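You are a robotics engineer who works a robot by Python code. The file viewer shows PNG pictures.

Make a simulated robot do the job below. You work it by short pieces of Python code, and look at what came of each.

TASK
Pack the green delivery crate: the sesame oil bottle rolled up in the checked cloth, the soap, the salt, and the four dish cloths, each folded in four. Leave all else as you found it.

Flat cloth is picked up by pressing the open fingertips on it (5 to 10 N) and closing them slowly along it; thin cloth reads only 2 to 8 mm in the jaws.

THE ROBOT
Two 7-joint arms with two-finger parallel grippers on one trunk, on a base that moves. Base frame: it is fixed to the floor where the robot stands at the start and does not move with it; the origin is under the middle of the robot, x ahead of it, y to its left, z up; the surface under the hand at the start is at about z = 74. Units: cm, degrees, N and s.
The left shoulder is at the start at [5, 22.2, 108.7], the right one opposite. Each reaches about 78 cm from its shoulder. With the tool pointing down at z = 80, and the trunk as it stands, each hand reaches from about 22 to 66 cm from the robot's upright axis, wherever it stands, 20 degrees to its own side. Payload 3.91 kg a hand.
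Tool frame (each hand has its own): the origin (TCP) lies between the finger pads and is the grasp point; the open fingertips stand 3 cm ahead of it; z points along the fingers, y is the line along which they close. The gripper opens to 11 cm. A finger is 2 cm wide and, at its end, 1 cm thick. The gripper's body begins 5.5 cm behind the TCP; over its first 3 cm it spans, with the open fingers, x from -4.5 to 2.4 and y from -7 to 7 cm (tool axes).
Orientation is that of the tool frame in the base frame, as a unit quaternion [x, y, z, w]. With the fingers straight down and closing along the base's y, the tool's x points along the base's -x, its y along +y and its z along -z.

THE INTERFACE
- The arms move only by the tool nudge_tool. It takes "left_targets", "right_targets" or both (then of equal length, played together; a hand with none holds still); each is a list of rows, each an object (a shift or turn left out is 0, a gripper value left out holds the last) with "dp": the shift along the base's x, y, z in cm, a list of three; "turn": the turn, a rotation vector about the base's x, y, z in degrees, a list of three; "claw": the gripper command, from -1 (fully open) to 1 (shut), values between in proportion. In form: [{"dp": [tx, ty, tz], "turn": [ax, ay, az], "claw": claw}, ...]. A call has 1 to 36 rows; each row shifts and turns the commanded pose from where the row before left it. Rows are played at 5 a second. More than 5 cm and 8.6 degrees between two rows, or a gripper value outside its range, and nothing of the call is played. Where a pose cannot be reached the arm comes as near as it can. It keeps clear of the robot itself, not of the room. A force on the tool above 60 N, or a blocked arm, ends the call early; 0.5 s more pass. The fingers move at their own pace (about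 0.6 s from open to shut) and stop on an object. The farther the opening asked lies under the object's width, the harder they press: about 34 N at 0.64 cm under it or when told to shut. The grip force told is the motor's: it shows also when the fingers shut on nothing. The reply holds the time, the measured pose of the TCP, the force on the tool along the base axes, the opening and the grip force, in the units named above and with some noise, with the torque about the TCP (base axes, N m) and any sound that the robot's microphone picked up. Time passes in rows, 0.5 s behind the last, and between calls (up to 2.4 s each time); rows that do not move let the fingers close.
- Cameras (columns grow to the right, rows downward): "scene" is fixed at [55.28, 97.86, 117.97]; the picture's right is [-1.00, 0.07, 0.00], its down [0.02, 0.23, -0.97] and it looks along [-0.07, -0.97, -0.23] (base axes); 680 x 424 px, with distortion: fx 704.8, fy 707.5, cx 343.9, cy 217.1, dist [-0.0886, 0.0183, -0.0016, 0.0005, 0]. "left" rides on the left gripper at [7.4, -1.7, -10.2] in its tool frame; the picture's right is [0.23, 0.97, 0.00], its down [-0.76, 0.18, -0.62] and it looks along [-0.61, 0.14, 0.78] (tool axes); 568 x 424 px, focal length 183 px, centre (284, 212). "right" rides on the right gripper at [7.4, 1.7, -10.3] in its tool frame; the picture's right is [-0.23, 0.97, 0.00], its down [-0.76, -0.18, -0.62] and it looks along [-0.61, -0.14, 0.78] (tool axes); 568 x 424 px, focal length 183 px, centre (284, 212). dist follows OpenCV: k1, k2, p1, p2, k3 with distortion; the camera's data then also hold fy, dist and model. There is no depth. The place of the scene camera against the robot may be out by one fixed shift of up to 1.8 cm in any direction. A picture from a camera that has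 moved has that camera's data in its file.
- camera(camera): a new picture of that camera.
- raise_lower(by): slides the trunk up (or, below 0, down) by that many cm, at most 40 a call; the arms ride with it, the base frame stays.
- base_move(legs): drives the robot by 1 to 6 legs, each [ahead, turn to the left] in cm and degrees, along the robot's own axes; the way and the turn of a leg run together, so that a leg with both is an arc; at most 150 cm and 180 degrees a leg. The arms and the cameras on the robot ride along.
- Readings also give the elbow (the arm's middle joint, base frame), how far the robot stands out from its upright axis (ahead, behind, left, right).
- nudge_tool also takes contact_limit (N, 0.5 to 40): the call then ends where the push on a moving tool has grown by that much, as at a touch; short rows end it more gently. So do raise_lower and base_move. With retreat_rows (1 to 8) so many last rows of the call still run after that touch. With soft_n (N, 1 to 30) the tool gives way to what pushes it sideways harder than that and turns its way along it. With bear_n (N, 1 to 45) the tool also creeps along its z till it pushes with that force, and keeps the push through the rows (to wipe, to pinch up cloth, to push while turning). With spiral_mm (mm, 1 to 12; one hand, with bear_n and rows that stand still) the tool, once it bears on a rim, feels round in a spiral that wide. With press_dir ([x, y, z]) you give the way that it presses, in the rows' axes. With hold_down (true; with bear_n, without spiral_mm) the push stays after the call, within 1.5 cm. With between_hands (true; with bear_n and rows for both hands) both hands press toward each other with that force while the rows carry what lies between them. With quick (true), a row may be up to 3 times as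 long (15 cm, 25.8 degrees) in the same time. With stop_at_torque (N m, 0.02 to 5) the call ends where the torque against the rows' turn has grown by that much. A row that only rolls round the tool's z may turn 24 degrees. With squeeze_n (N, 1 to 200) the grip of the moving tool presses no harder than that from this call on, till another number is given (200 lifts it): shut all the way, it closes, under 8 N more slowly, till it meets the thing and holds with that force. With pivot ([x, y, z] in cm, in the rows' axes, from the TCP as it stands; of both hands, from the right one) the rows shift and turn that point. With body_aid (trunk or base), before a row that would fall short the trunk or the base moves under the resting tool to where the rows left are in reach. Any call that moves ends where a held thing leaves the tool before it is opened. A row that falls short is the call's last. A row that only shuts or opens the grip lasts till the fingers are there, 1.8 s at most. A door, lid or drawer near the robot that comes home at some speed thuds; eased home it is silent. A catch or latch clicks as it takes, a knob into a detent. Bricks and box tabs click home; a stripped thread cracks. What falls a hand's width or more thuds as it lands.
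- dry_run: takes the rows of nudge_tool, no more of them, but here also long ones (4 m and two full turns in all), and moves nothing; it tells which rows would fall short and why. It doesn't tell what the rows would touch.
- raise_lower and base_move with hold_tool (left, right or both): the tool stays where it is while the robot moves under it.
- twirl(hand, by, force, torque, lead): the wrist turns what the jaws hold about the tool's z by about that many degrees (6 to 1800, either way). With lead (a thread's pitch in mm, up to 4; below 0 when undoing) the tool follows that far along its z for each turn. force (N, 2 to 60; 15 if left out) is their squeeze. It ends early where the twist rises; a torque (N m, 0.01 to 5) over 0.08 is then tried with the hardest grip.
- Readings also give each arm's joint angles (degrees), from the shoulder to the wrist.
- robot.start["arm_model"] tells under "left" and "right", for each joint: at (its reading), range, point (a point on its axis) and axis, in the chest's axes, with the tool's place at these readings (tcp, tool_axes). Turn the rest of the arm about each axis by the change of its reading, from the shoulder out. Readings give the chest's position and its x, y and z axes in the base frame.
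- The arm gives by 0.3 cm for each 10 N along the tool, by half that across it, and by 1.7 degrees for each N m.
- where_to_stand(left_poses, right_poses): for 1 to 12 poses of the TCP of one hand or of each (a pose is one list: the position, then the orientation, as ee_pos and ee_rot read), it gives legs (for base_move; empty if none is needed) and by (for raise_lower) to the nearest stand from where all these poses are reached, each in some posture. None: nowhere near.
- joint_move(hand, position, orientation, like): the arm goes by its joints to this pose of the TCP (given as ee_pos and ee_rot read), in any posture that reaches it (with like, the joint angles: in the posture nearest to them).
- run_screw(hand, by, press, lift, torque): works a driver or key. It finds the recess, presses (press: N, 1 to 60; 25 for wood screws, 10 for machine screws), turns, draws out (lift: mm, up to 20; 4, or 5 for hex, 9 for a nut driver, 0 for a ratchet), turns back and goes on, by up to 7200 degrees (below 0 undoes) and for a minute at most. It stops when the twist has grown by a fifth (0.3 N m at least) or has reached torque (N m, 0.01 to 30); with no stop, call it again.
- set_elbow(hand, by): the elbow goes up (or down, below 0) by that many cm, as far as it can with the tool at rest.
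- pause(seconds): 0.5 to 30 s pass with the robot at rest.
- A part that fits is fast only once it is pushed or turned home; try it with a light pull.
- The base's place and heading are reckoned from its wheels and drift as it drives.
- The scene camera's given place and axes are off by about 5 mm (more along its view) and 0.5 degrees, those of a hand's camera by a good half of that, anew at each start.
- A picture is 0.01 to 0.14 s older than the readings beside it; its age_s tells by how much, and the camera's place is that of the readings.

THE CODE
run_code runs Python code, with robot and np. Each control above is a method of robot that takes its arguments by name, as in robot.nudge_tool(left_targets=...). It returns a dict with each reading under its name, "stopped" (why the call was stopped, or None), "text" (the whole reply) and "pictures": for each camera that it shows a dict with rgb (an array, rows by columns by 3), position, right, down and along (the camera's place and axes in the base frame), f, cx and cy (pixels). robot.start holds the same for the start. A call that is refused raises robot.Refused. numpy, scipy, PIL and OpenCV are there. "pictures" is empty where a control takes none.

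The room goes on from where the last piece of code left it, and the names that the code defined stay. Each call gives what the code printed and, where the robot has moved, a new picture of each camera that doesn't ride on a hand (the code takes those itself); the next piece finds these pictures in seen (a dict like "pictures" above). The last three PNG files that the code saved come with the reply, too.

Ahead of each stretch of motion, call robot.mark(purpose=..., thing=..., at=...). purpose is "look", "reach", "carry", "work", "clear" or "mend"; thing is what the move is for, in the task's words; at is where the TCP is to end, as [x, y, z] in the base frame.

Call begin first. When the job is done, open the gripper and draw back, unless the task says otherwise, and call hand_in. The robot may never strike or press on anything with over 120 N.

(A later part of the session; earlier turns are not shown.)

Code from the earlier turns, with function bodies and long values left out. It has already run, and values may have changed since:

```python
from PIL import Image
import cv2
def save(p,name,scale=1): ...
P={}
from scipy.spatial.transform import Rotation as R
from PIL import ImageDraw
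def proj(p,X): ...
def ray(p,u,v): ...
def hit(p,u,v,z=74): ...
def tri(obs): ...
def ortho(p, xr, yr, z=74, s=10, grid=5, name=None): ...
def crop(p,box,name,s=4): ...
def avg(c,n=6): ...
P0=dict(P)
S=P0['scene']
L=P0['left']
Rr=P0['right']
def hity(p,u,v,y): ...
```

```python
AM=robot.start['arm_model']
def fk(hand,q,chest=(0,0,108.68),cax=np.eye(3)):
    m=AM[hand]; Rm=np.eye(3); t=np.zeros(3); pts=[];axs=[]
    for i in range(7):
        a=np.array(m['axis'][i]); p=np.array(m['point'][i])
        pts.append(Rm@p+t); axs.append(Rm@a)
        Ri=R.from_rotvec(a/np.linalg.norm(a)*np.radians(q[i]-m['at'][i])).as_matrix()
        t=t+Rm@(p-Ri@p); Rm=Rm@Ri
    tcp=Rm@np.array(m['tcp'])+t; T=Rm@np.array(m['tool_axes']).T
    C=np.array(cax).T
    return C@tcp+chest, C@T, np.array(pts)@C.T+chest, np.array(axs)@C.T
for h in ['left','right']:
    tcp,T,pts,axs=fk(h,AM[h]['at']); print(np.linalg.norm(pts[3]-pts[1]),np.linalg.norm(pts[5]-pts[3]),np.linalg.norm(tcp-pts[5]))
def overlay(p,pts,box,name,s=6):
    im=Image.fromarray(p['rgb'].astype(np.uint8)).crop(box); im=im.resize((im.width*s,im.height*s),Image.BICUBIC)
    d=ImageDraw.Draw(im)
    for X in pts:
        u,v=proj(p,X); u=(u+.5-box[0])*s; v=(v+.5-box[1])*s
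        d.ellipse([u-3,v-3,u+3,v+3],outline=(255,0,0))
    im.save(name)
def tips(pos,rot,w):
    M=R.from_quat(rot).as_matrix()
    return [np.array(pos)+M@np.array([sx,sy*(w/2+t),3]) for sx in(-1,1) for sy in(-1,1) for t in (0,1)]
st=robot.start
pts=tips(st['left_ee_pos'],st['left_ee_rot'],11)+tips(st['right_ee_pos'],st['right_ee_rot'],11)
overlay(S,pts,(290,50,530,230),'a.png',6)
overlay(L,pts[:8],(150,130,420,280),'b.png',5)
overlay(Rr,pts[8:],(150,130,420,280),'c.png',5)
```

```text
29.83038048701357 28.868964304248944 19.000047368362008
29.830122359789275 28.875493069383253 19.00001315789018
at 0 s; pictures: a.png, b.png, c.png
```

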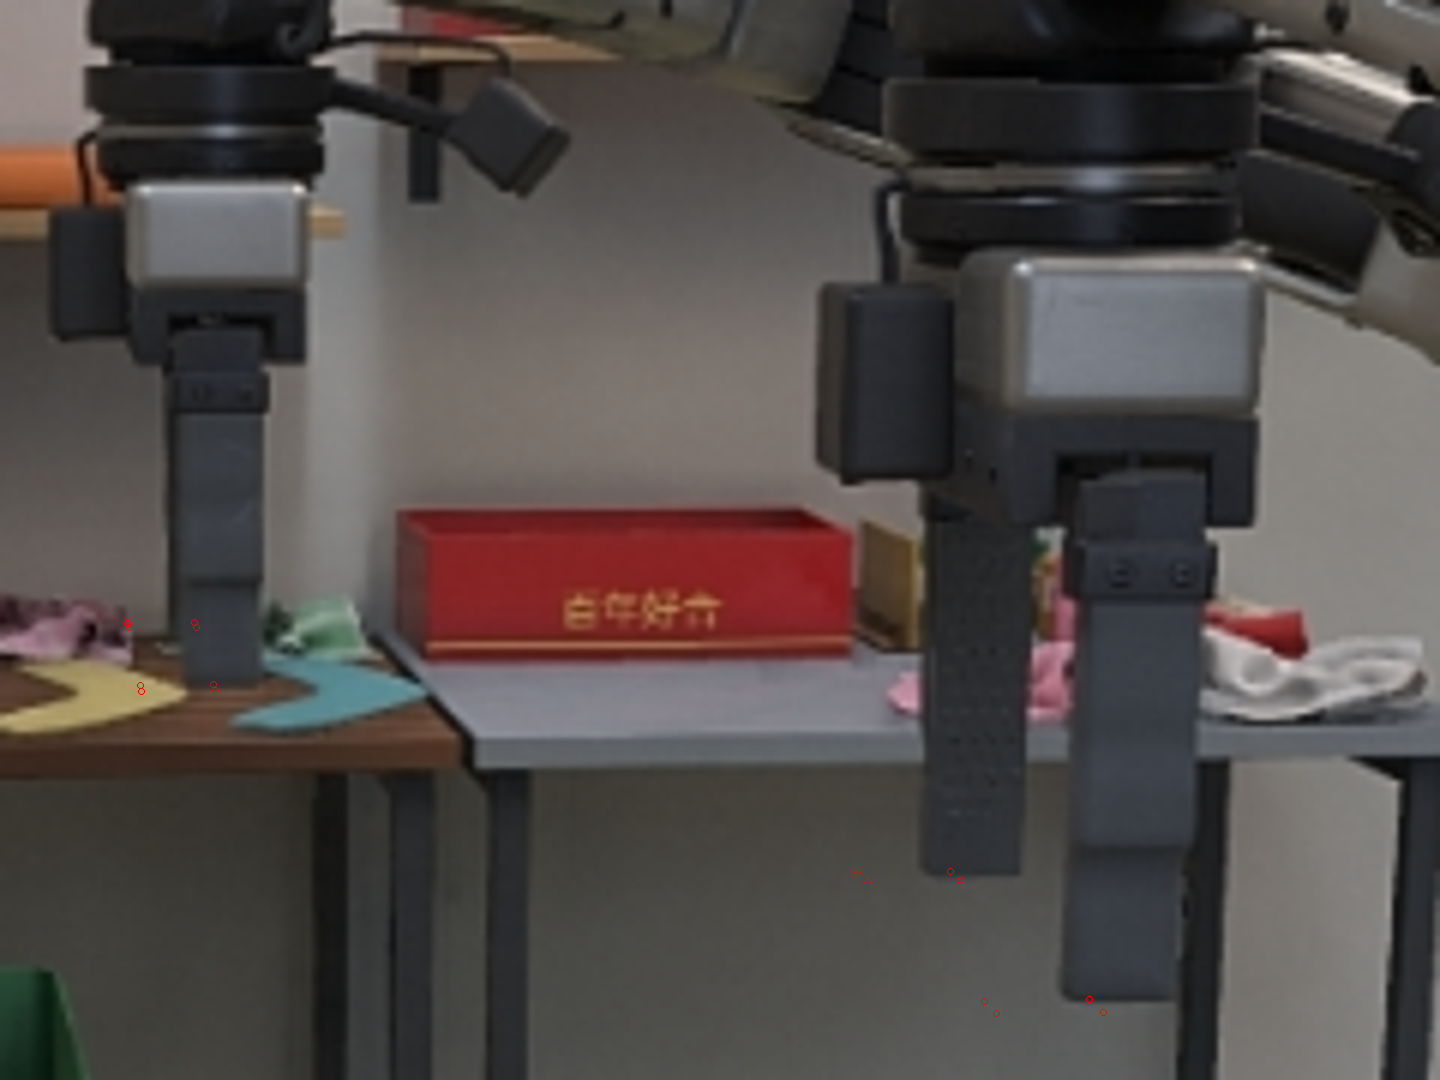

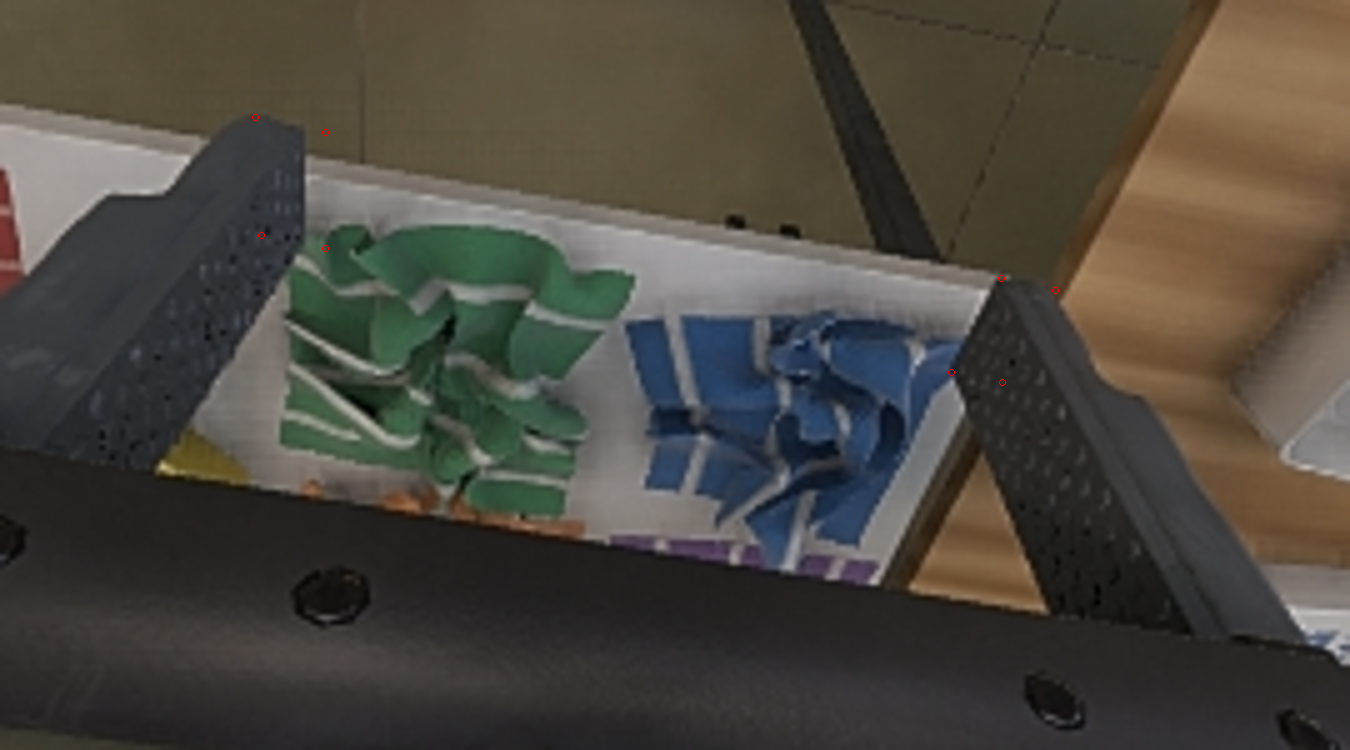

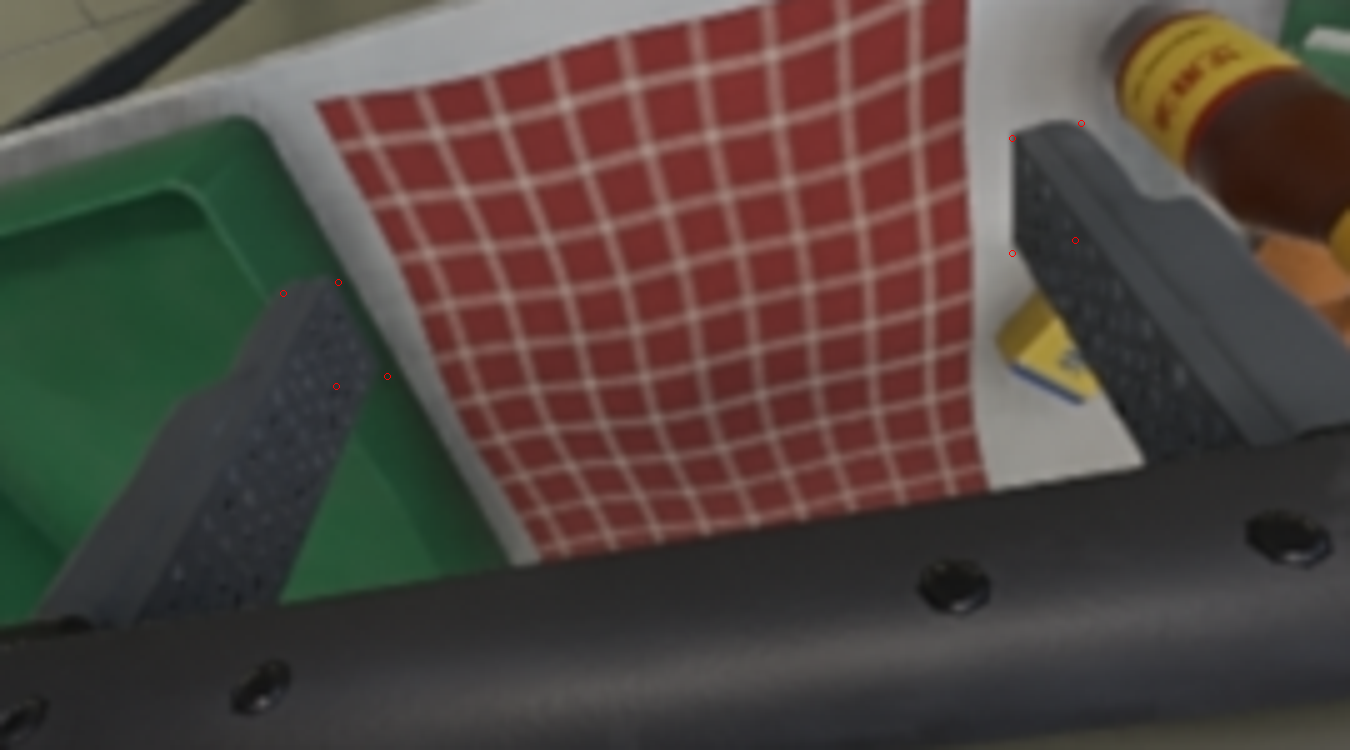

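```python
from scipy.optimize import least_squares
from scipy.interpolate import PchipInterpolator
def adj(p,d,local=True):
    q=dict(p); B=np.stack([p['right'],p['down'],p['along']],1)
    q['position']=p['position']+B@d[:3]
    B2=B@R.from_rotvec(np.radians(d[3:6])).as_matrix()
    q['right'],q['down'],q['along']=B2.T
    return q
def px(o,s,x,y): return (o[0]+x/s-.5,o[1]+y/s-.5)
known=[('scene',px((290,50),6,1120,998),(36.48,23.4,100.24)),('scene',px((290,50),6,971,873),(36.48,11.7,100.24)),('scene',px((290,50),6,223,685),(50.94,-15.2,100.3))]
tp=tips(st['left_ee_pos'],st['left_ee_rot'],11);tr=tips(st['right_ee_pos'],st['right_ee_rot'],11)
o=(150,130)
known+=[('left',px(o,5,305,128),tp[4]),('left',px(o,5,305,241),tp[0]),('left',px(o,5,1001,281),tp[6]),('left',px(o,5,953,371),tp[2]),
        ('right',px(o,5,335,278),tr[4]),('right',px(o,5,378,367),tr[0]),('right',px(o,5,1015,133),tr[6]),('right',px(o,5,1016,243),tr[2])]
feat={'cNL':[('scene',px((30,200),4,1139,527)),('right',px((60,90),4,1137,92)),('left',px((0,0),2,302,327))],
'cNR':[('scene',px((30,200),4,1101,313)),('right',px((60,90),4,611,242)),('left',px((0,0),2,14,279))],
'cap':[('scene',px((30,200),4,947,146)),('right',px((340,20),5,468,806))],
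'crFar':[('scene',px((30,200),4,1073,46)),('right',px((60,90),4,84,430))],
'leg1':[('left',px((0,0),2,240,175)),('right',px((60,90),4,606,114))],
'leg2':[('left',px((0,0),2,620,250)),('right',px((340,20),5,303,183))],
'gr':[('scene',px((30,200),4,1183,618)),('right',px((340,20),5,362,352))],
'gr2':[('left',px((180,150),7,678,246)),('right',px((340,20),5,906,210))],
'bl':[('left',px((180,150),7,666,311)),('right',px((340,20),5,864,315))],
'gr3':[('scene',px((30,200),4,643,868)),('left',px((180,150),7,578,582))],
'gr4':[('scene',px((30,200),4,810,654)),('left',px((180,150),7,182,482))],
}
names=list(feat); cams=['scene','left','right']
X0=np.array([tri([(P0[c],*uv) for c,uv in feat[n]])[0] for n in names])
def res(x):
    C={c:adj(P0[c],x[6*i:6*i+6]) for i,c in enumerate(cams)}; X=x[18:].reshape(-1,3); r=[]
    for c,uv,Xk in known: r+=list((proj(C[c],Xk)-uv)/(1 if c=='scene' else 2))
    for n,Xn in zip(names,X):
        for c,uv in feat[n]: r+=list((proj(C[c],Xn)-uv)/0.7)
    r+=list(x[:6]/[1.2,1.2,1.2,.5,.5,.5])+list(x[6:12]/.3)+list(x[12:18]/.3)
    r+=[X[4,2]/.5,X[5,2]/.5,(X[0,2]-X[1,2])/.1]
    return np.array(r)
sol=least_squares(res,np.r_[np.zeros(18),X0.ravel()],loss='soft_l1')
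CAL={c:sol.x[6*i:6*i+6] for i,c in enumerate(cams)}
print({c:v.round(2) for c,v in CAL.items()})
for n,X in zip(names,sol.x[18:].reshape(-1,3)): print(n,X.round(2))
print(res(sol.x).round(1))
Sc=adj(S,CAL['scene'])
for n,uv,z in [('clothFL',(281,547),74.1),('clothFR',(406,325),74.1),('crate near top',(1106,157),81.3),('crate wall top',(390,177),81.3),('crate wall far top',(470,60),81.3),('botl',(893,598),74.3),('botr',(1017,598),74.3),
   ('soap',(531,503),77),('soap',(630,470),77),('soap',(777,522),77),('soap',(683,560),77),('soapb',(683,635),74),('soapb',(779,598),74),('soapb',(532,577),74),('wall',(150,690),74),('wall',(370,318),74)]:
    print(n,hit(Sc,*px((30,200),4,*uv),z).round(1))
for v in [146,205,330,385,548]: print(v,[hity(Sc,*px((30,200),4,u,v),-3).round(1) for u in (888,1017)])
```

```text
{'scene': array([-0.88,  0.56,  1.47,  0.25, -0.1 , -0.17]), 'left': array([ 0.15, -0.05,  0.37, -0.15, -0.08,  0.14]), 'right': array([-0.07,  0.14,  0.09,  0.05,  0.36, -0.04])}
cNL [53.11 -9.93 73.91]
cNR [ 54.17 -38.13  73.92]
cap [60.11 -2.67 91.66]
crFar [ 55.23 -66.38  81.33]
leg1 [ 5.680e+01 -6.455e+01  5.000e-02]
leg2 [52.1  35.44 -0.19]
gr [51.88  1.64 75.04]
gr2 [51.86 19.04 74.27]
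bl [54.79 19.21 74.21]
gr3 [69.09 18.14 74.51]
gr4 [65.4   1.91 74.15]
[-0.6  0.1  0.5  0.1 -0.9 -0.4  0.1 -0.2  0.3  0.5  0.  -0.6 -0.2  0.
 -0.1 -0.5  0.6  0.2 -0.2 -0.4 -0.4  0.2  0.2  0.  -0.1  0.1  0.   0.2
 -0.1 -0.   0.   0.   0.  -0.1  0.5  0.3  0.   0.6  0.1  0.   0.   0.1
  0.2 -0.3 -0.1  0.3 -1.4  0.3  0.5 -0.3  0.   0.   0.   0.  -0.  -0.2
  0.1  0.1  0.1  0.7 -0.2 -0.4  0.2  0.2 -0.3  0.9 -0.4 -0.5  0.5 -6.6
 -0.7  0.5  1.2  0.5 -0.2 -0.3  0.5 -0.2  1.2 -0.5 -0.3  0.5 -0.2  0.5
  0.3  0.2  1.2 -0.1  0.1 -0.4 -0. ]
clothFL [87.2 -9.1 74.1]
clothFR [ 88.4 -37.4  74.1]
crate near top [ 53.8 -40.6  81.3]
crate wall top [ 89.  -38.7  81.3]
crate wall far top [ 90.3 -64.8  81.3]
botl [62.6 -2.5 74.3]
botr [57.9 -2.2 74.3]
soap [76.6 -6.  77. ]
soap [73.2 -9.3 77. ]
soap [66.9 -3.6 77. ]
soap [70.  -0.1 77. ]
soapb [70.2 -0.2 74. ]
soapb [67.  -3.4 74. ]
soapb [76.7 -5.9 74. ]
wall [88.5  3.8 74. ]
wall [ 90.5 -39.   74. ]
146 [array([62.3, -3. , 91.6]), array([57.6, -3. , 91.6])]
205 [array([62.4, -3. , 89.4]), array([57.7, -3. , 89.4])]
330 [array([62.5, -3. , 84.7]), array([57.8, -3. , 84.6])]
385 [array([62.6, -3. , 82.5]), array([57.8, -3. , 82.5])]
548 [array([62.8, -3. , 76.1]), array([57.9, -3. , 76. ])]
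at 0 s; pictures: none, as the robot has not moved
```

```python
RD=R.from_quat([0,1,0,0])
def ori(yaw=0,tx=0,ty=0):
    # tool down, yawed about z, then tilted about base x (tip goes to +y) and base y (tip goes to -x)
    return R.from_rotvec(np.radians([tx,ty,0]))*R.from_euler('z',yaw,degrees=True)*RD
ST={'r':robot.start}
CL={'left':-1.,'right':-1.}
def pose(h): r=ST['r']; return np.array(r[h+'_ee_pos'],float),R.from_quat(r[h+'_ee_rot'])
def claw(w): return float(np.clip(1-2*w/11,-1,1))
def K(p=None,r=None,c=None): return (p,r,c)
def fill(h,keys,start=None):
    p,r=start if start else pose(h); c=CL[h]; out=[(p,r,c)]
    for k in keys:
        p=p if k[0] is None else np.array(k[0],float); r=r if k[1] is None else k[1]; c=c if k[2] is None else k[2]
        out.append((p,r,c))
    return out
def sample(F,ts,tq):
    Pp=PchipInterpolator(ts,np.array([f[0] for f in F]))(tq)
    qs=[F[0][1].as_quat()]
    for f in F[1:]:
        q=f[1].as_quat(); qs.append(q if q@qs[-1]>=0 else -q)
    Q=PchipInterpolator(ts,np.array(qs))(tq)
    C=np.interp(tq,ts,[f[2] for f in F])
    return Pp,R.from_quat(Q),C
def torows(Pp,Rs,C):
    return [{'dp':(Pp[i]-Pp[i-1]).round(4).tolist(),'turn':np.degrees((Rs[i]*Rs[i-1].inv()).as_rotvec()).round(4).tolist(),'claw':round(float(C[i]),3)} for i in range(1,len(Pp))]
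def plan(left=None,right=None,v=4.0,w=7.5,ease=0.5,start={},nmin=1):
    Fs={h:fill(h,k,start.get(h)) for h,k in(('left',left),('right',right)) if k}
    m=len(next(iter(Fs.values()))); vs=v if np.ndim(v) else [v]*(m-1)
    dt=[max([0.3]+[max(np.linalg.norm(F[i+1][0]-F[i][0])/vs[i],np.degrees((F[i+1][1]*F[i][1].inv()).magnitude())/w) for F in Fs.values()]) for i in range(m-1)]
    ts=np.r_[0,np.cumsum(dt)]; n=max(nmin,int(np.ceil(ts[-1]+2*ease)))
    while True:
        sp=np.ones(n)
        if n>=4 and ease: sp[0]=sp[-1]=1-ease
        tq=np.r_[0,np.cumsum(sp)]/sp.sum()*ts[-1]
        rows={h:torows(*sample(F,ts,tq)) for h,F in Fs.items()}
        if all(np.linalg.norm(r['dp'])<=4.95 and np.linalg.norm(r['turn'])<=8.5 for rs in rows.values() for r in rs): break
        n+=1
    return rows
def show(r):
    s='t %.1f stopped=%s'%(r['time_s'],r['stopped'])
    for h in('left','right'):
        M=R.from_quat(r[h+'_ee_rot']).as_matrix()
        s+='\n %s p%s z%s x%s F%s w%.2f g%.0f q%s el%s'%(h[0],r[h+'_ee_pos'],M[:,2].round(2),M[:,0].round(2),r[h+'_contact_force'],r[h+'_grip_width'],r[h+'_finger_force'],np.round(r[h+'_joint angles']).astype(int).tolist(),r[h+'_elbow'])
    s+='\n base %s chest %s'%(r['robot x, y, heading'],r['chest position'])
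    known=('time_s','left_','right_','trunk','robot x','stands','chest')
    ex=[l for l in r['text'].split('\n') if not l.startswith(known)]
    print(s,'\n',' | '.join(ex))
def run(rows,quiet=False,**kw):
    n=len(next(iter(rows.values())))
    for i in range(0,n,36):
        r=robot.nudge_tool(**{h+'_targets':rs[i:i+36] for h,rs in rows.items()},**kw); ST['r']=r
        for h,rs in rows.items():
            cs=[x['claw'] for x in rs[i:i+36] if 'claw' in x]
            if cs: CL[h]=cs[-1]
        if r['stopped']: break
    if not quiet or r['stopped']: show(r)
    return r
def dry(rows):
    n=len(next(iter(rows.values())))
    if n>36:
        k=int(np.ceil(n/36)); new={}
        for h,rs in rows.items():
            new[h]=[]
            for i in range(0,n,k):
                Rr_=R.identity()
                for x in rs[i:i+k]: Rr_=R.from_rotvec(np.radians(x['turn']))*Rr_
                new[h].append({'dp':np.sum([x['dp'] for x in rs[i:i+k]],0).tolist(),'turn':np.degrees(Rr_.as_rotvec()).tolist()})
        rows=new
    r=robot.dry_run(**{h+'_targets':rs for h,rs in rows.items()}); print(n,'rows:',r['text']); return r
B=np.array([26,0,0])
def zt(Rm,c,d): return np.array(c)-Rm.as_matrix()[:,2]*d
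g=ori(-90,55); l=ori(-90,-35)
dry(plan(right=[K([60.2,-11,88]-B,g),K([60.2,-2.6,82]-B,g),K([61,-10,92]-B,ori(-90,20)),K([65,-25,76.6]-B,l)]))
for x in (65,72,78):
  print(x)
  dry(plan(right=[K([x,-26,90]-B,ori(-90)),K([x-1,-26,78]-B,ori(-90,0,-40)),K([x+3,-26,78]-B,ori(-90,0,40))]))
  dry(plan(left=[K([x,-26,90]-B,ori(90)),K([x-1,-26,78]-B,ori(90,0,-40)),K([x+3,-26,78]-B,ori(90,0,40))]))
```

```text
43 rows: every row is in reach
65
53 rows: every row is in reach
53 rows: left hand would fall short: row 7, 8, 9, 10, 11, 12, 13, 14, 15, 16, 17, 18, 19, 20, 21, 22, 23, 24, 25, 26, 27 (row 7: the arm would meet the other arm; short by 2.4 cm and 4.0 degrees; no clear posture reaches the last pose from here; with body_aid the robot looks for a place from which the rows are in reach)
72
53 rows: every row is in reach
53 rows: left hand would fall short: row 7, 8, 9, 10, 11, 12, 13, 14, 15, 16, 17, 18, 19, 20, 21, 22, 23, 24, 25, 26, 27 (row 7: the arm would meet the other arm; short by 3.9 cm and 7.0 degrees; no clear posture reaches the last pose from here; with body_aid the robot looks for a place from which the rows are in reach)
78
53 rows: right hand would fall short: row 26, 27 (row 26: the arm is stretched; short by 0.7 cm and 11.0 degrees; no clear posture reaches the last pose from here; it does with the base 10.0 cm ahead and 0.0 to the left and the trunk moved by -15.0; with body_aid the robot looks for a place from which the rows are in reach)
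53 rows: left hand would fall short: row 6, 7, 8, 9, 10, 11, 12, 13, 14, 15, 16, 17, 18, 19, 20, 21, 22, 23, 24, 25, 26, 27 (row 6: the arm would meet the other arm; short by 2.1 cm and 4.0 degrees; no clear posture reaches the last pose from here; with body_aid the robot looks for a place from which the rows are in reach)
at 0 s; pictures: scene
```

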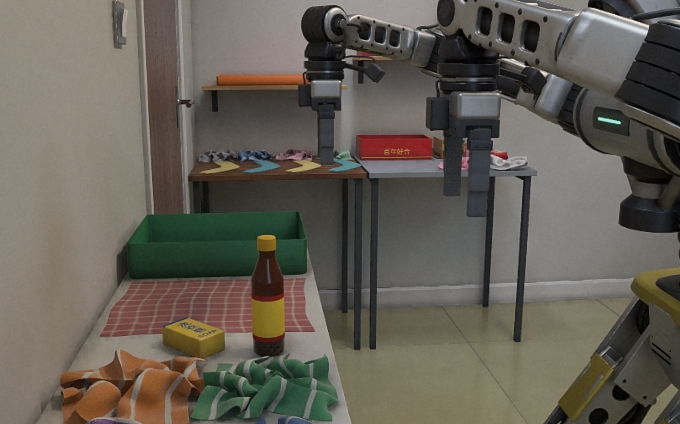

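```python
robot.mark(purpose='reach',thing='sesame oil bottle',at=[77,-21.4,103.3])
r=robot.base_move(legs=[[26,0]]); ST['r']=r; show(r)
def cam(c,n=4):
    p=avg(c,n); return adj(p,CAL[c])
P1raw={c:avg(c) for c in cams}; st1=r
P1={c:adj(P1raw[c],CAL[c]) for c in cams}
save(P1['left'],'a.png',2); save(P1['right'],'b.png',2)
overlay(P1['scene'],tips(r['left_ee_pos'],r['left_ee_rot'],11)+tips(r['right_ee_pos'],r['right_ee_rot'],11),(100,50,340,230),'c.png',6)
```

```text
t 2.0 stopped=None
 l p[62.21, 17.56, 103.25] z[ 0. -0. -1.] x[-1.   -0.01 -0.  ] F[0.0, -0.3, -1.6] w11.02 g0 q[108, 48, -83, 116, -70, 102, -110] el[51.0, 43.3, 115.4]
 r p[76.86, -21.0, 103.31] z[ 0. -0. -1.] x[-1.   -0.01  0.  ] F[0.0, -0.6, -0.9] w11.02 g0 q[113, 37, -100, 78, -73, 98, -139] el[54.2, -38.3, 118.0]
 base [25.59, 0.21, 0.1] chest [25.82, 0.18, 108.68]
at 2 s; pictures: scene, a.png, b.png, c.png
```

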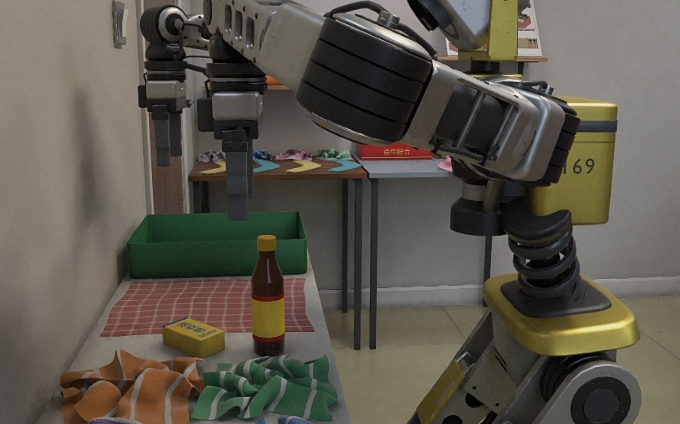

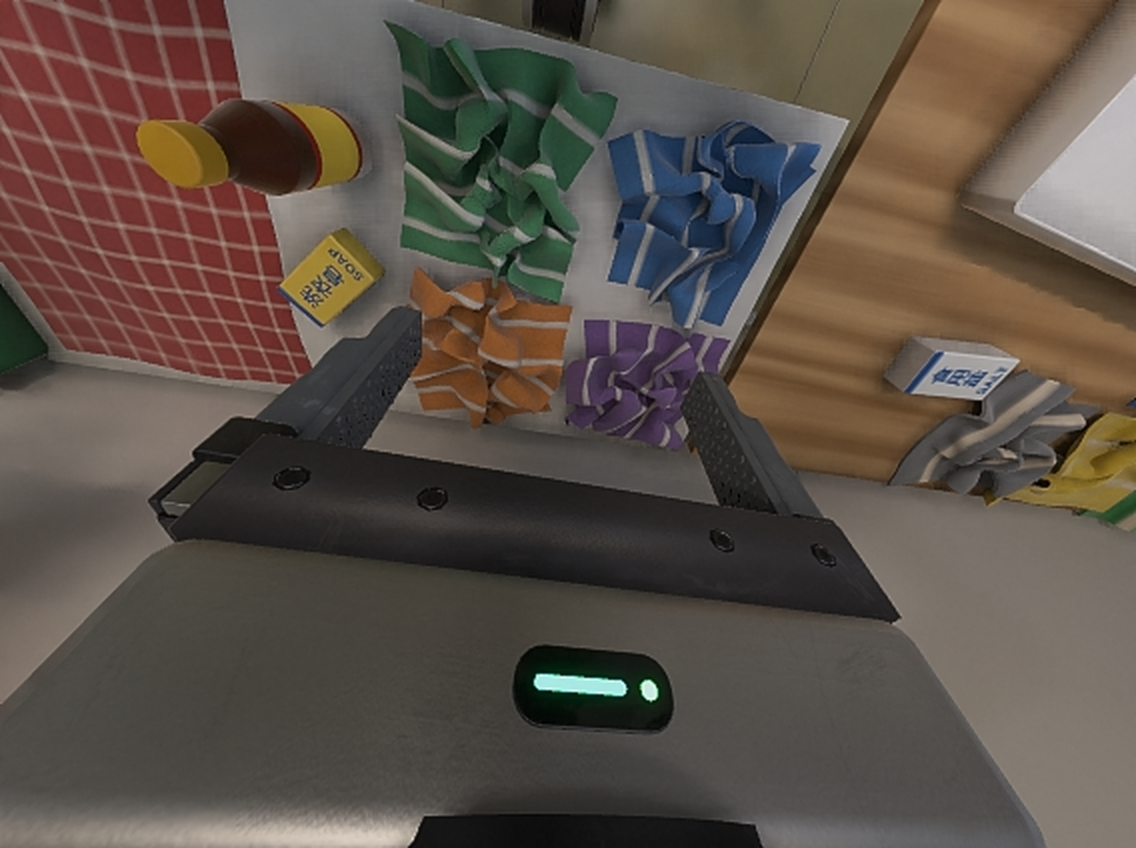

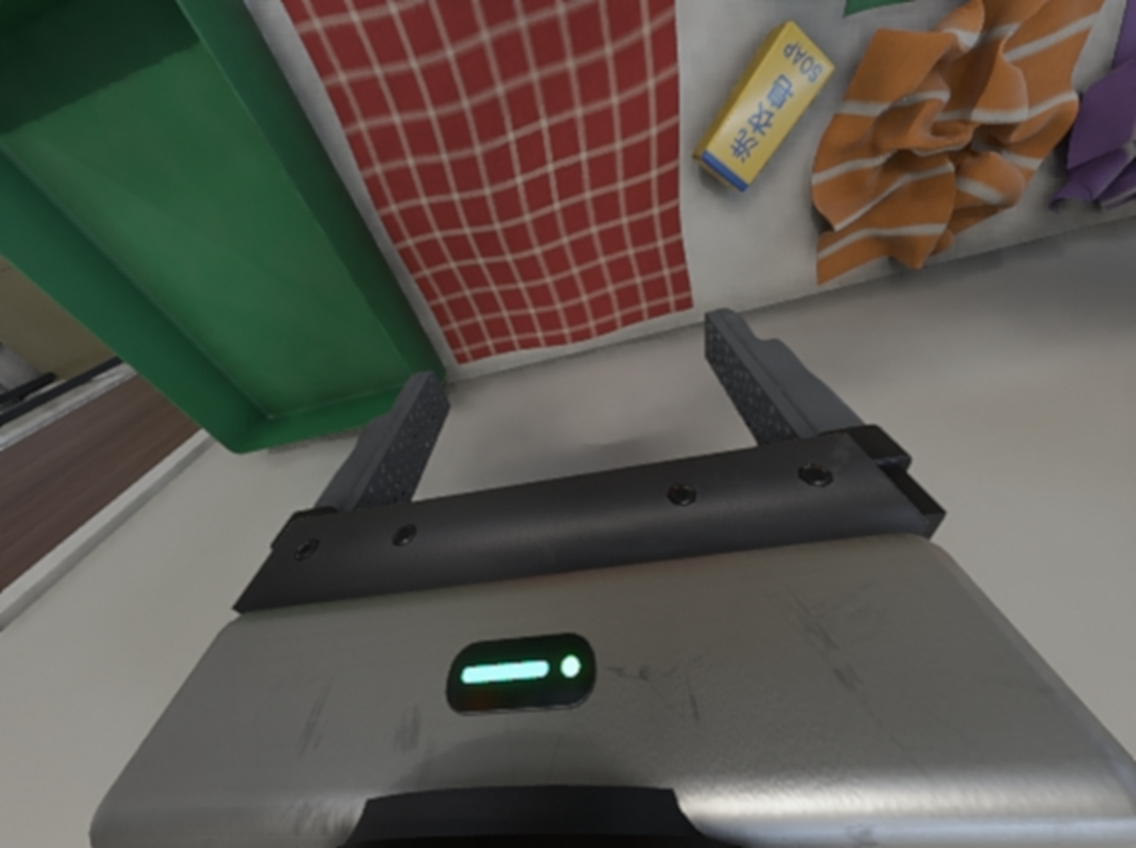

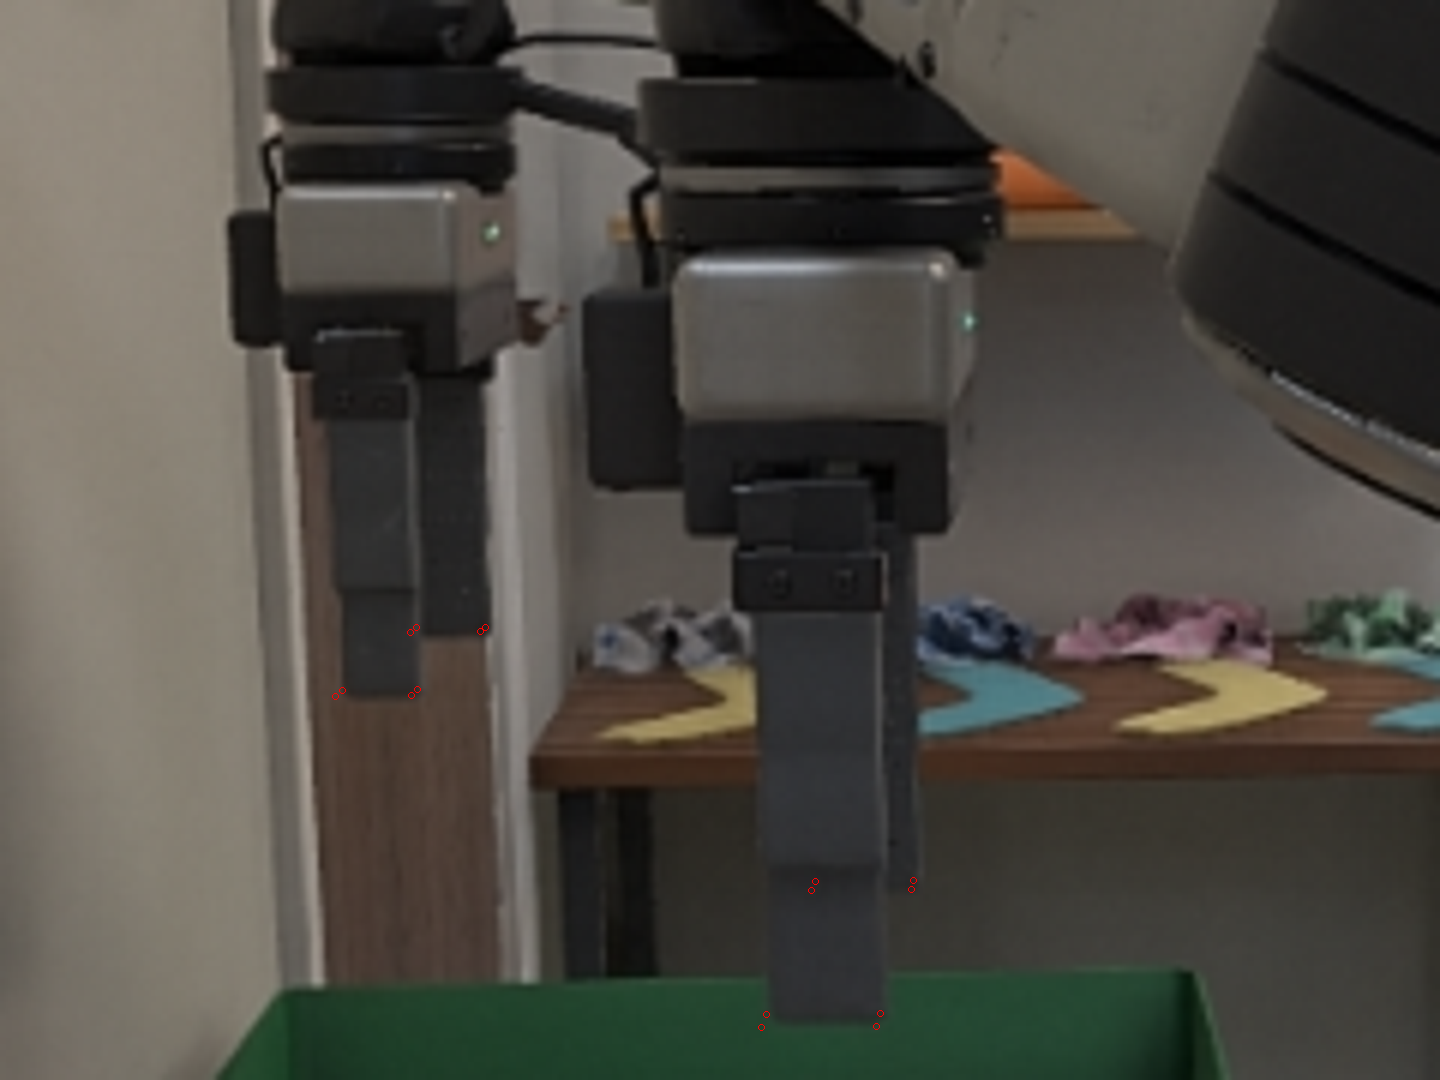

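```python
ortho(P1['left'],(46,92),(-12,45),z=74.8,name='a.png',s=22)
ortho(P1['left'],(46,92),(35,95),z=77,name='b.png',s=18)
ortho(P1['right'],(60,94),(-70,25),z=74,name='c.png',s=15)
print(tri([(P1['left'],166/2,148/2),(P1['scene'],*px((30,200),4,947,146)),(adj(Rr,CAL['right']),*px((340,20),5,468,806))]))
```

```text
(array([60.13482315, -2.51438361, 91.57272216]), [array([-2.1,  0. ]), array([0.2, 1.1]), array([0.8, 0. ])])
at 2 s; pictures: a.png, b.png, c.png
```

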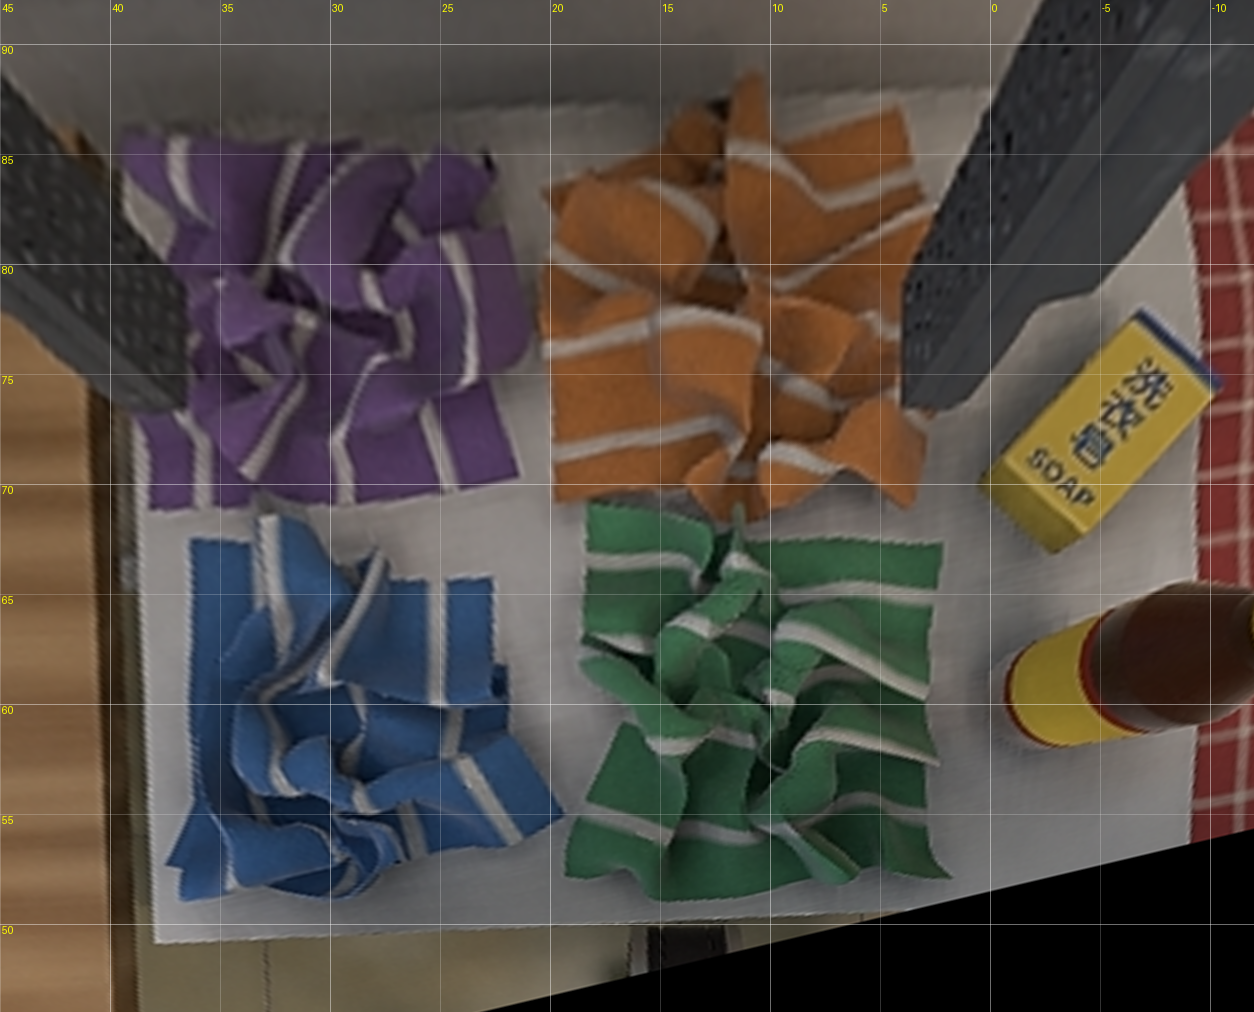

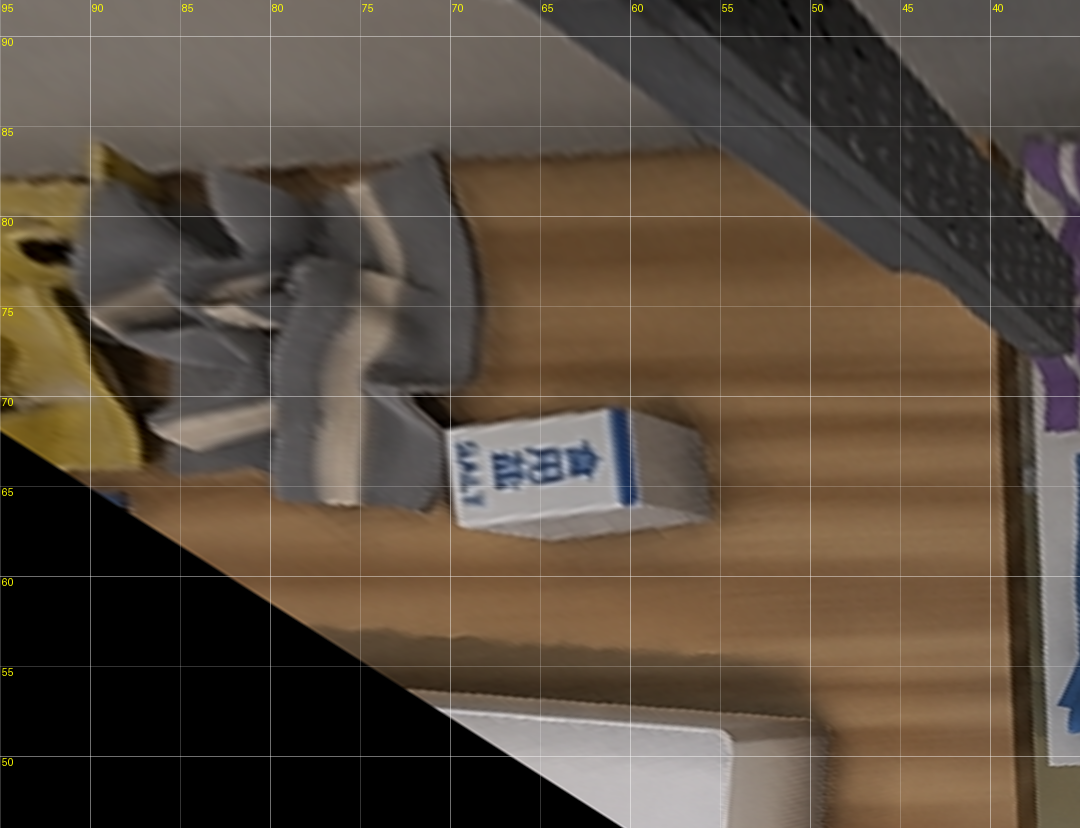

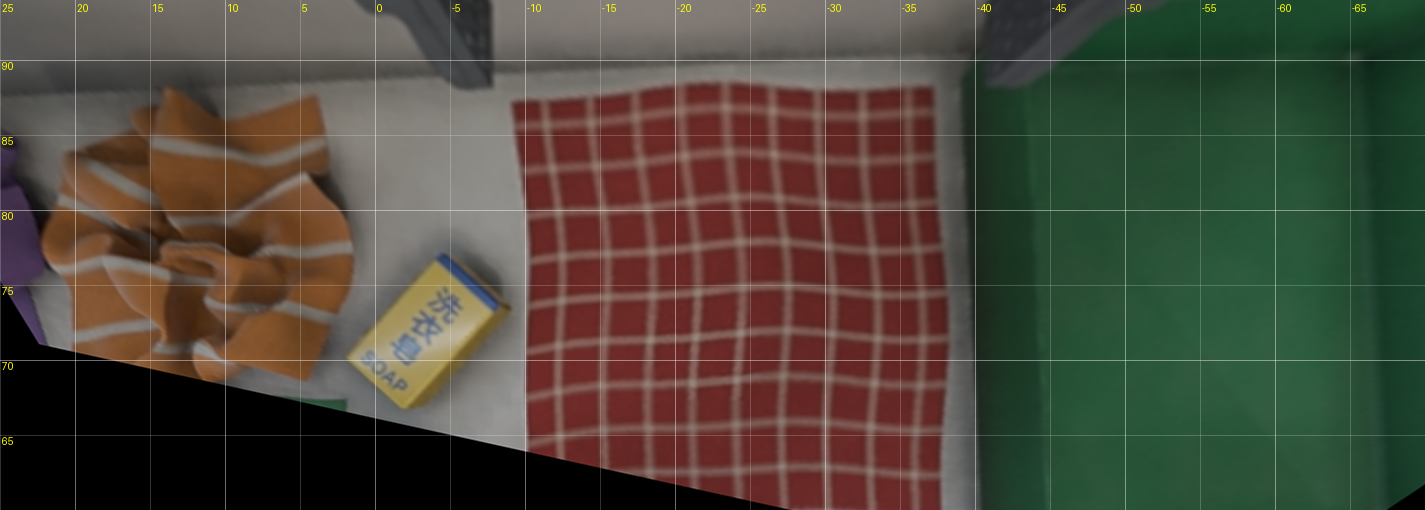

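```python
TA=2.3
RT=R.from_euler('z',TA,degrees=True)
def ot(yaw=0,tx=0,ty=0): return RT*ori(yaw,tx,ty)
g=ot(-90,55); l=ot(-90,-35)
G=np.array([60.15,-2.55,81.3])
rows=plan(right=[K([65,-17,94],ot(-65,35),-0.8),K(zt(g,G,8),g,-0.7),K(zt(g,G,1.3),g)],v=[4.5,4,2.5])
dry(rows)
robot.mark(purpose='reach',thing='sesame oil bottle',at=zt(g,G,1.3).tolist())
run(rows)
p=cam('right'); overlay(p,[G,G+[0,0,-7.3],G+[0,0,3]],(84,20,484,320),'a.png',3)
```

```text
21 rows: every row is in reach
t 6.7 stopped=None
 l p[62.29, 17.56, 103.24] z[ 0. -0. -1.] x[-1.   -0.01 -0.  ] F[0.0, -0.4, -1.3] w11.02 g0 q[108, 48, -83, 116, -70, 102, -110] el[51.0, 43.3, 115.4]
 r p[60.27, -3.57, 82.01] z[-0.03  0.82 -0.57] x[-0.02  0.57  0.82] F[1.5, -0.8, -0.2] w9.36 g0 q[81, 50, -112, 117, -59, 21, -61] el[51.2, -43.6, 104.7]
 base [26.02, 0.07, 0.2] chest [25.91, 0.17, 108.74] 
 right joints allow a turn about the tool's z of: [320.0, -120.0]
at 7 s; pictures: scene, a.png
```

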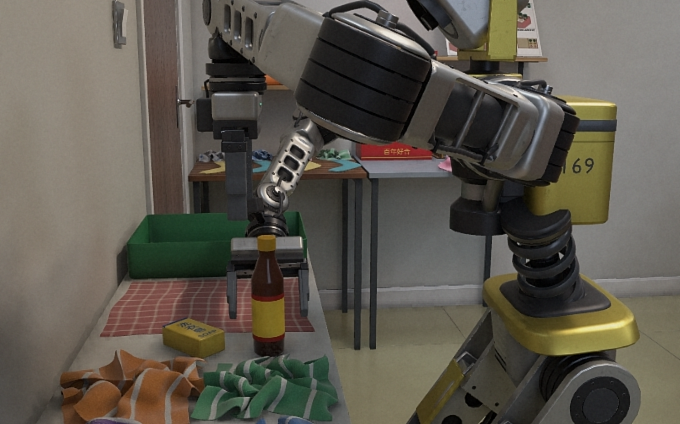

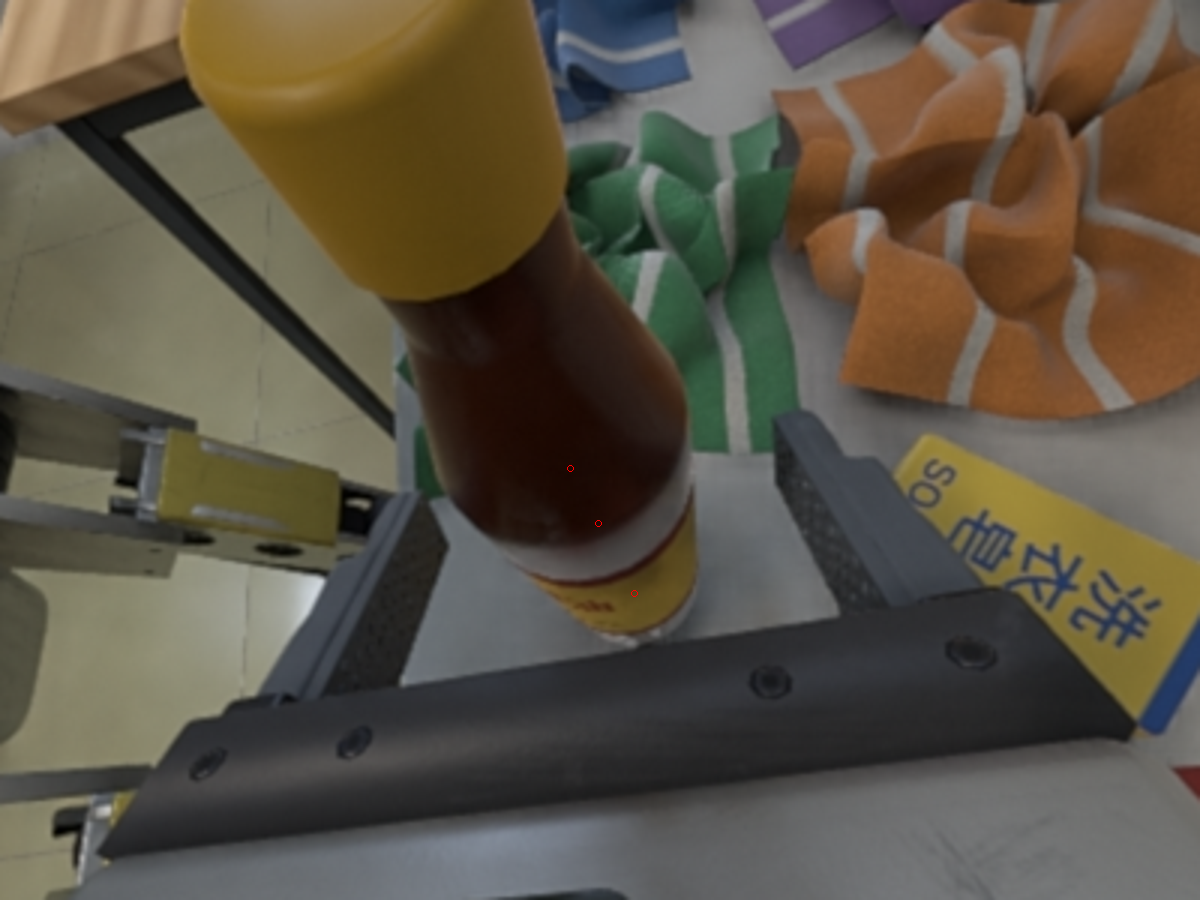

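```python
def grip(left=None,right=None,n=3,**kw):
    rows={}
    for h,c in(('left',left),('right',right)):
        if c is not None: rows[h]=[{'claw':round(float(x),3)} for x in np.linspace(CL[h],c,n+1)[1:]]
    return run(rows,**kw)
r=run({'right':[{'claw':-0.2},{'claw':0.1},{'claw':1}]})
assert 4.2<r['right_grip_width']<5.2
A=np.array([67.3,-25.5,76.65])
robot.mark(purpose='carry',thing='sesame oil bottle',at=zt(l,A,1.3).tolist())
rows=plan(right=[K(zt(g,G+[0.3,-1.5,4],1.3),ot(-90,50)),K(zt(ot(-90,5),[64,-17,86.5],1.3),ot(-90,5)),K(zt(l,A+[0,0,2.5],1.3),l),K(zt(l,A+[0,0,0.5],1.3),l)],v=[3,4,4,1.5])
dry(rows); run(rows)
p=cam('right'); save(p,'a.png',2)
s=cam('scene'); overlay(s,[A+[0,-7.3,0.5],A+[0,10.4,0.5]],(60,200,360,400),'b.png',4)
```

```text
t 8.1 stopped=None
 l p[62.29, 17.57, 103.24] z[ 0. -0. -1.] x[-1.   -0.01 -0.  ] F[0.1, -0.3, -1.4] w11.02 g0 q[108, 48, -83, 116, -70, 102, -110] el[51.0, 43.3, 115.4]
 r p[60.28, -3.65, 82.02] z[-0.03  0.82 -0.57] x[-0.02  0.57  0.82] F[0.7, -0.9, 1.0] w4.68 g34 q[81, 50, -112, 117, -59, 21, -61] el[51.1, -43.7, 104.7]
 base [26.02, 0.07, 0.2] chest [25.91, 0.18, 108.74] 
 right joints allow a turn about the tool's z of: [320.0, -120.0]
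18 rows: every row is in reach
t 12.2 stopped=None
 l p[62.29, 17.55, 103.29] z[ 0. -0. -1.] x[-1.   -0.01  0.  ] F[0.8, 0.2, -1.3] w11.02 g0 q[107, 48, -83, 116, -71, 102, -110] el[51.0, 43.3, 115.6]
 r p[67.29, -24.66, 78.23] z[ 0.02 -0.57 -0.82] x[-0.03  0.82 -0.57] F[-2.0, -0.4, -3.8] w4.68 g34 q[95, 31, -126, 102, -105, 90, -17] el[57.4, -35.8, 109.9]
 base [26.02, 0.07, 0.2] chest [25.9, 0.17, 108.96] 
 right joints allow a turn about the tool's z of: [200.0, -150.0]
at 12 s; pictures: scene, a.png, b.png
```

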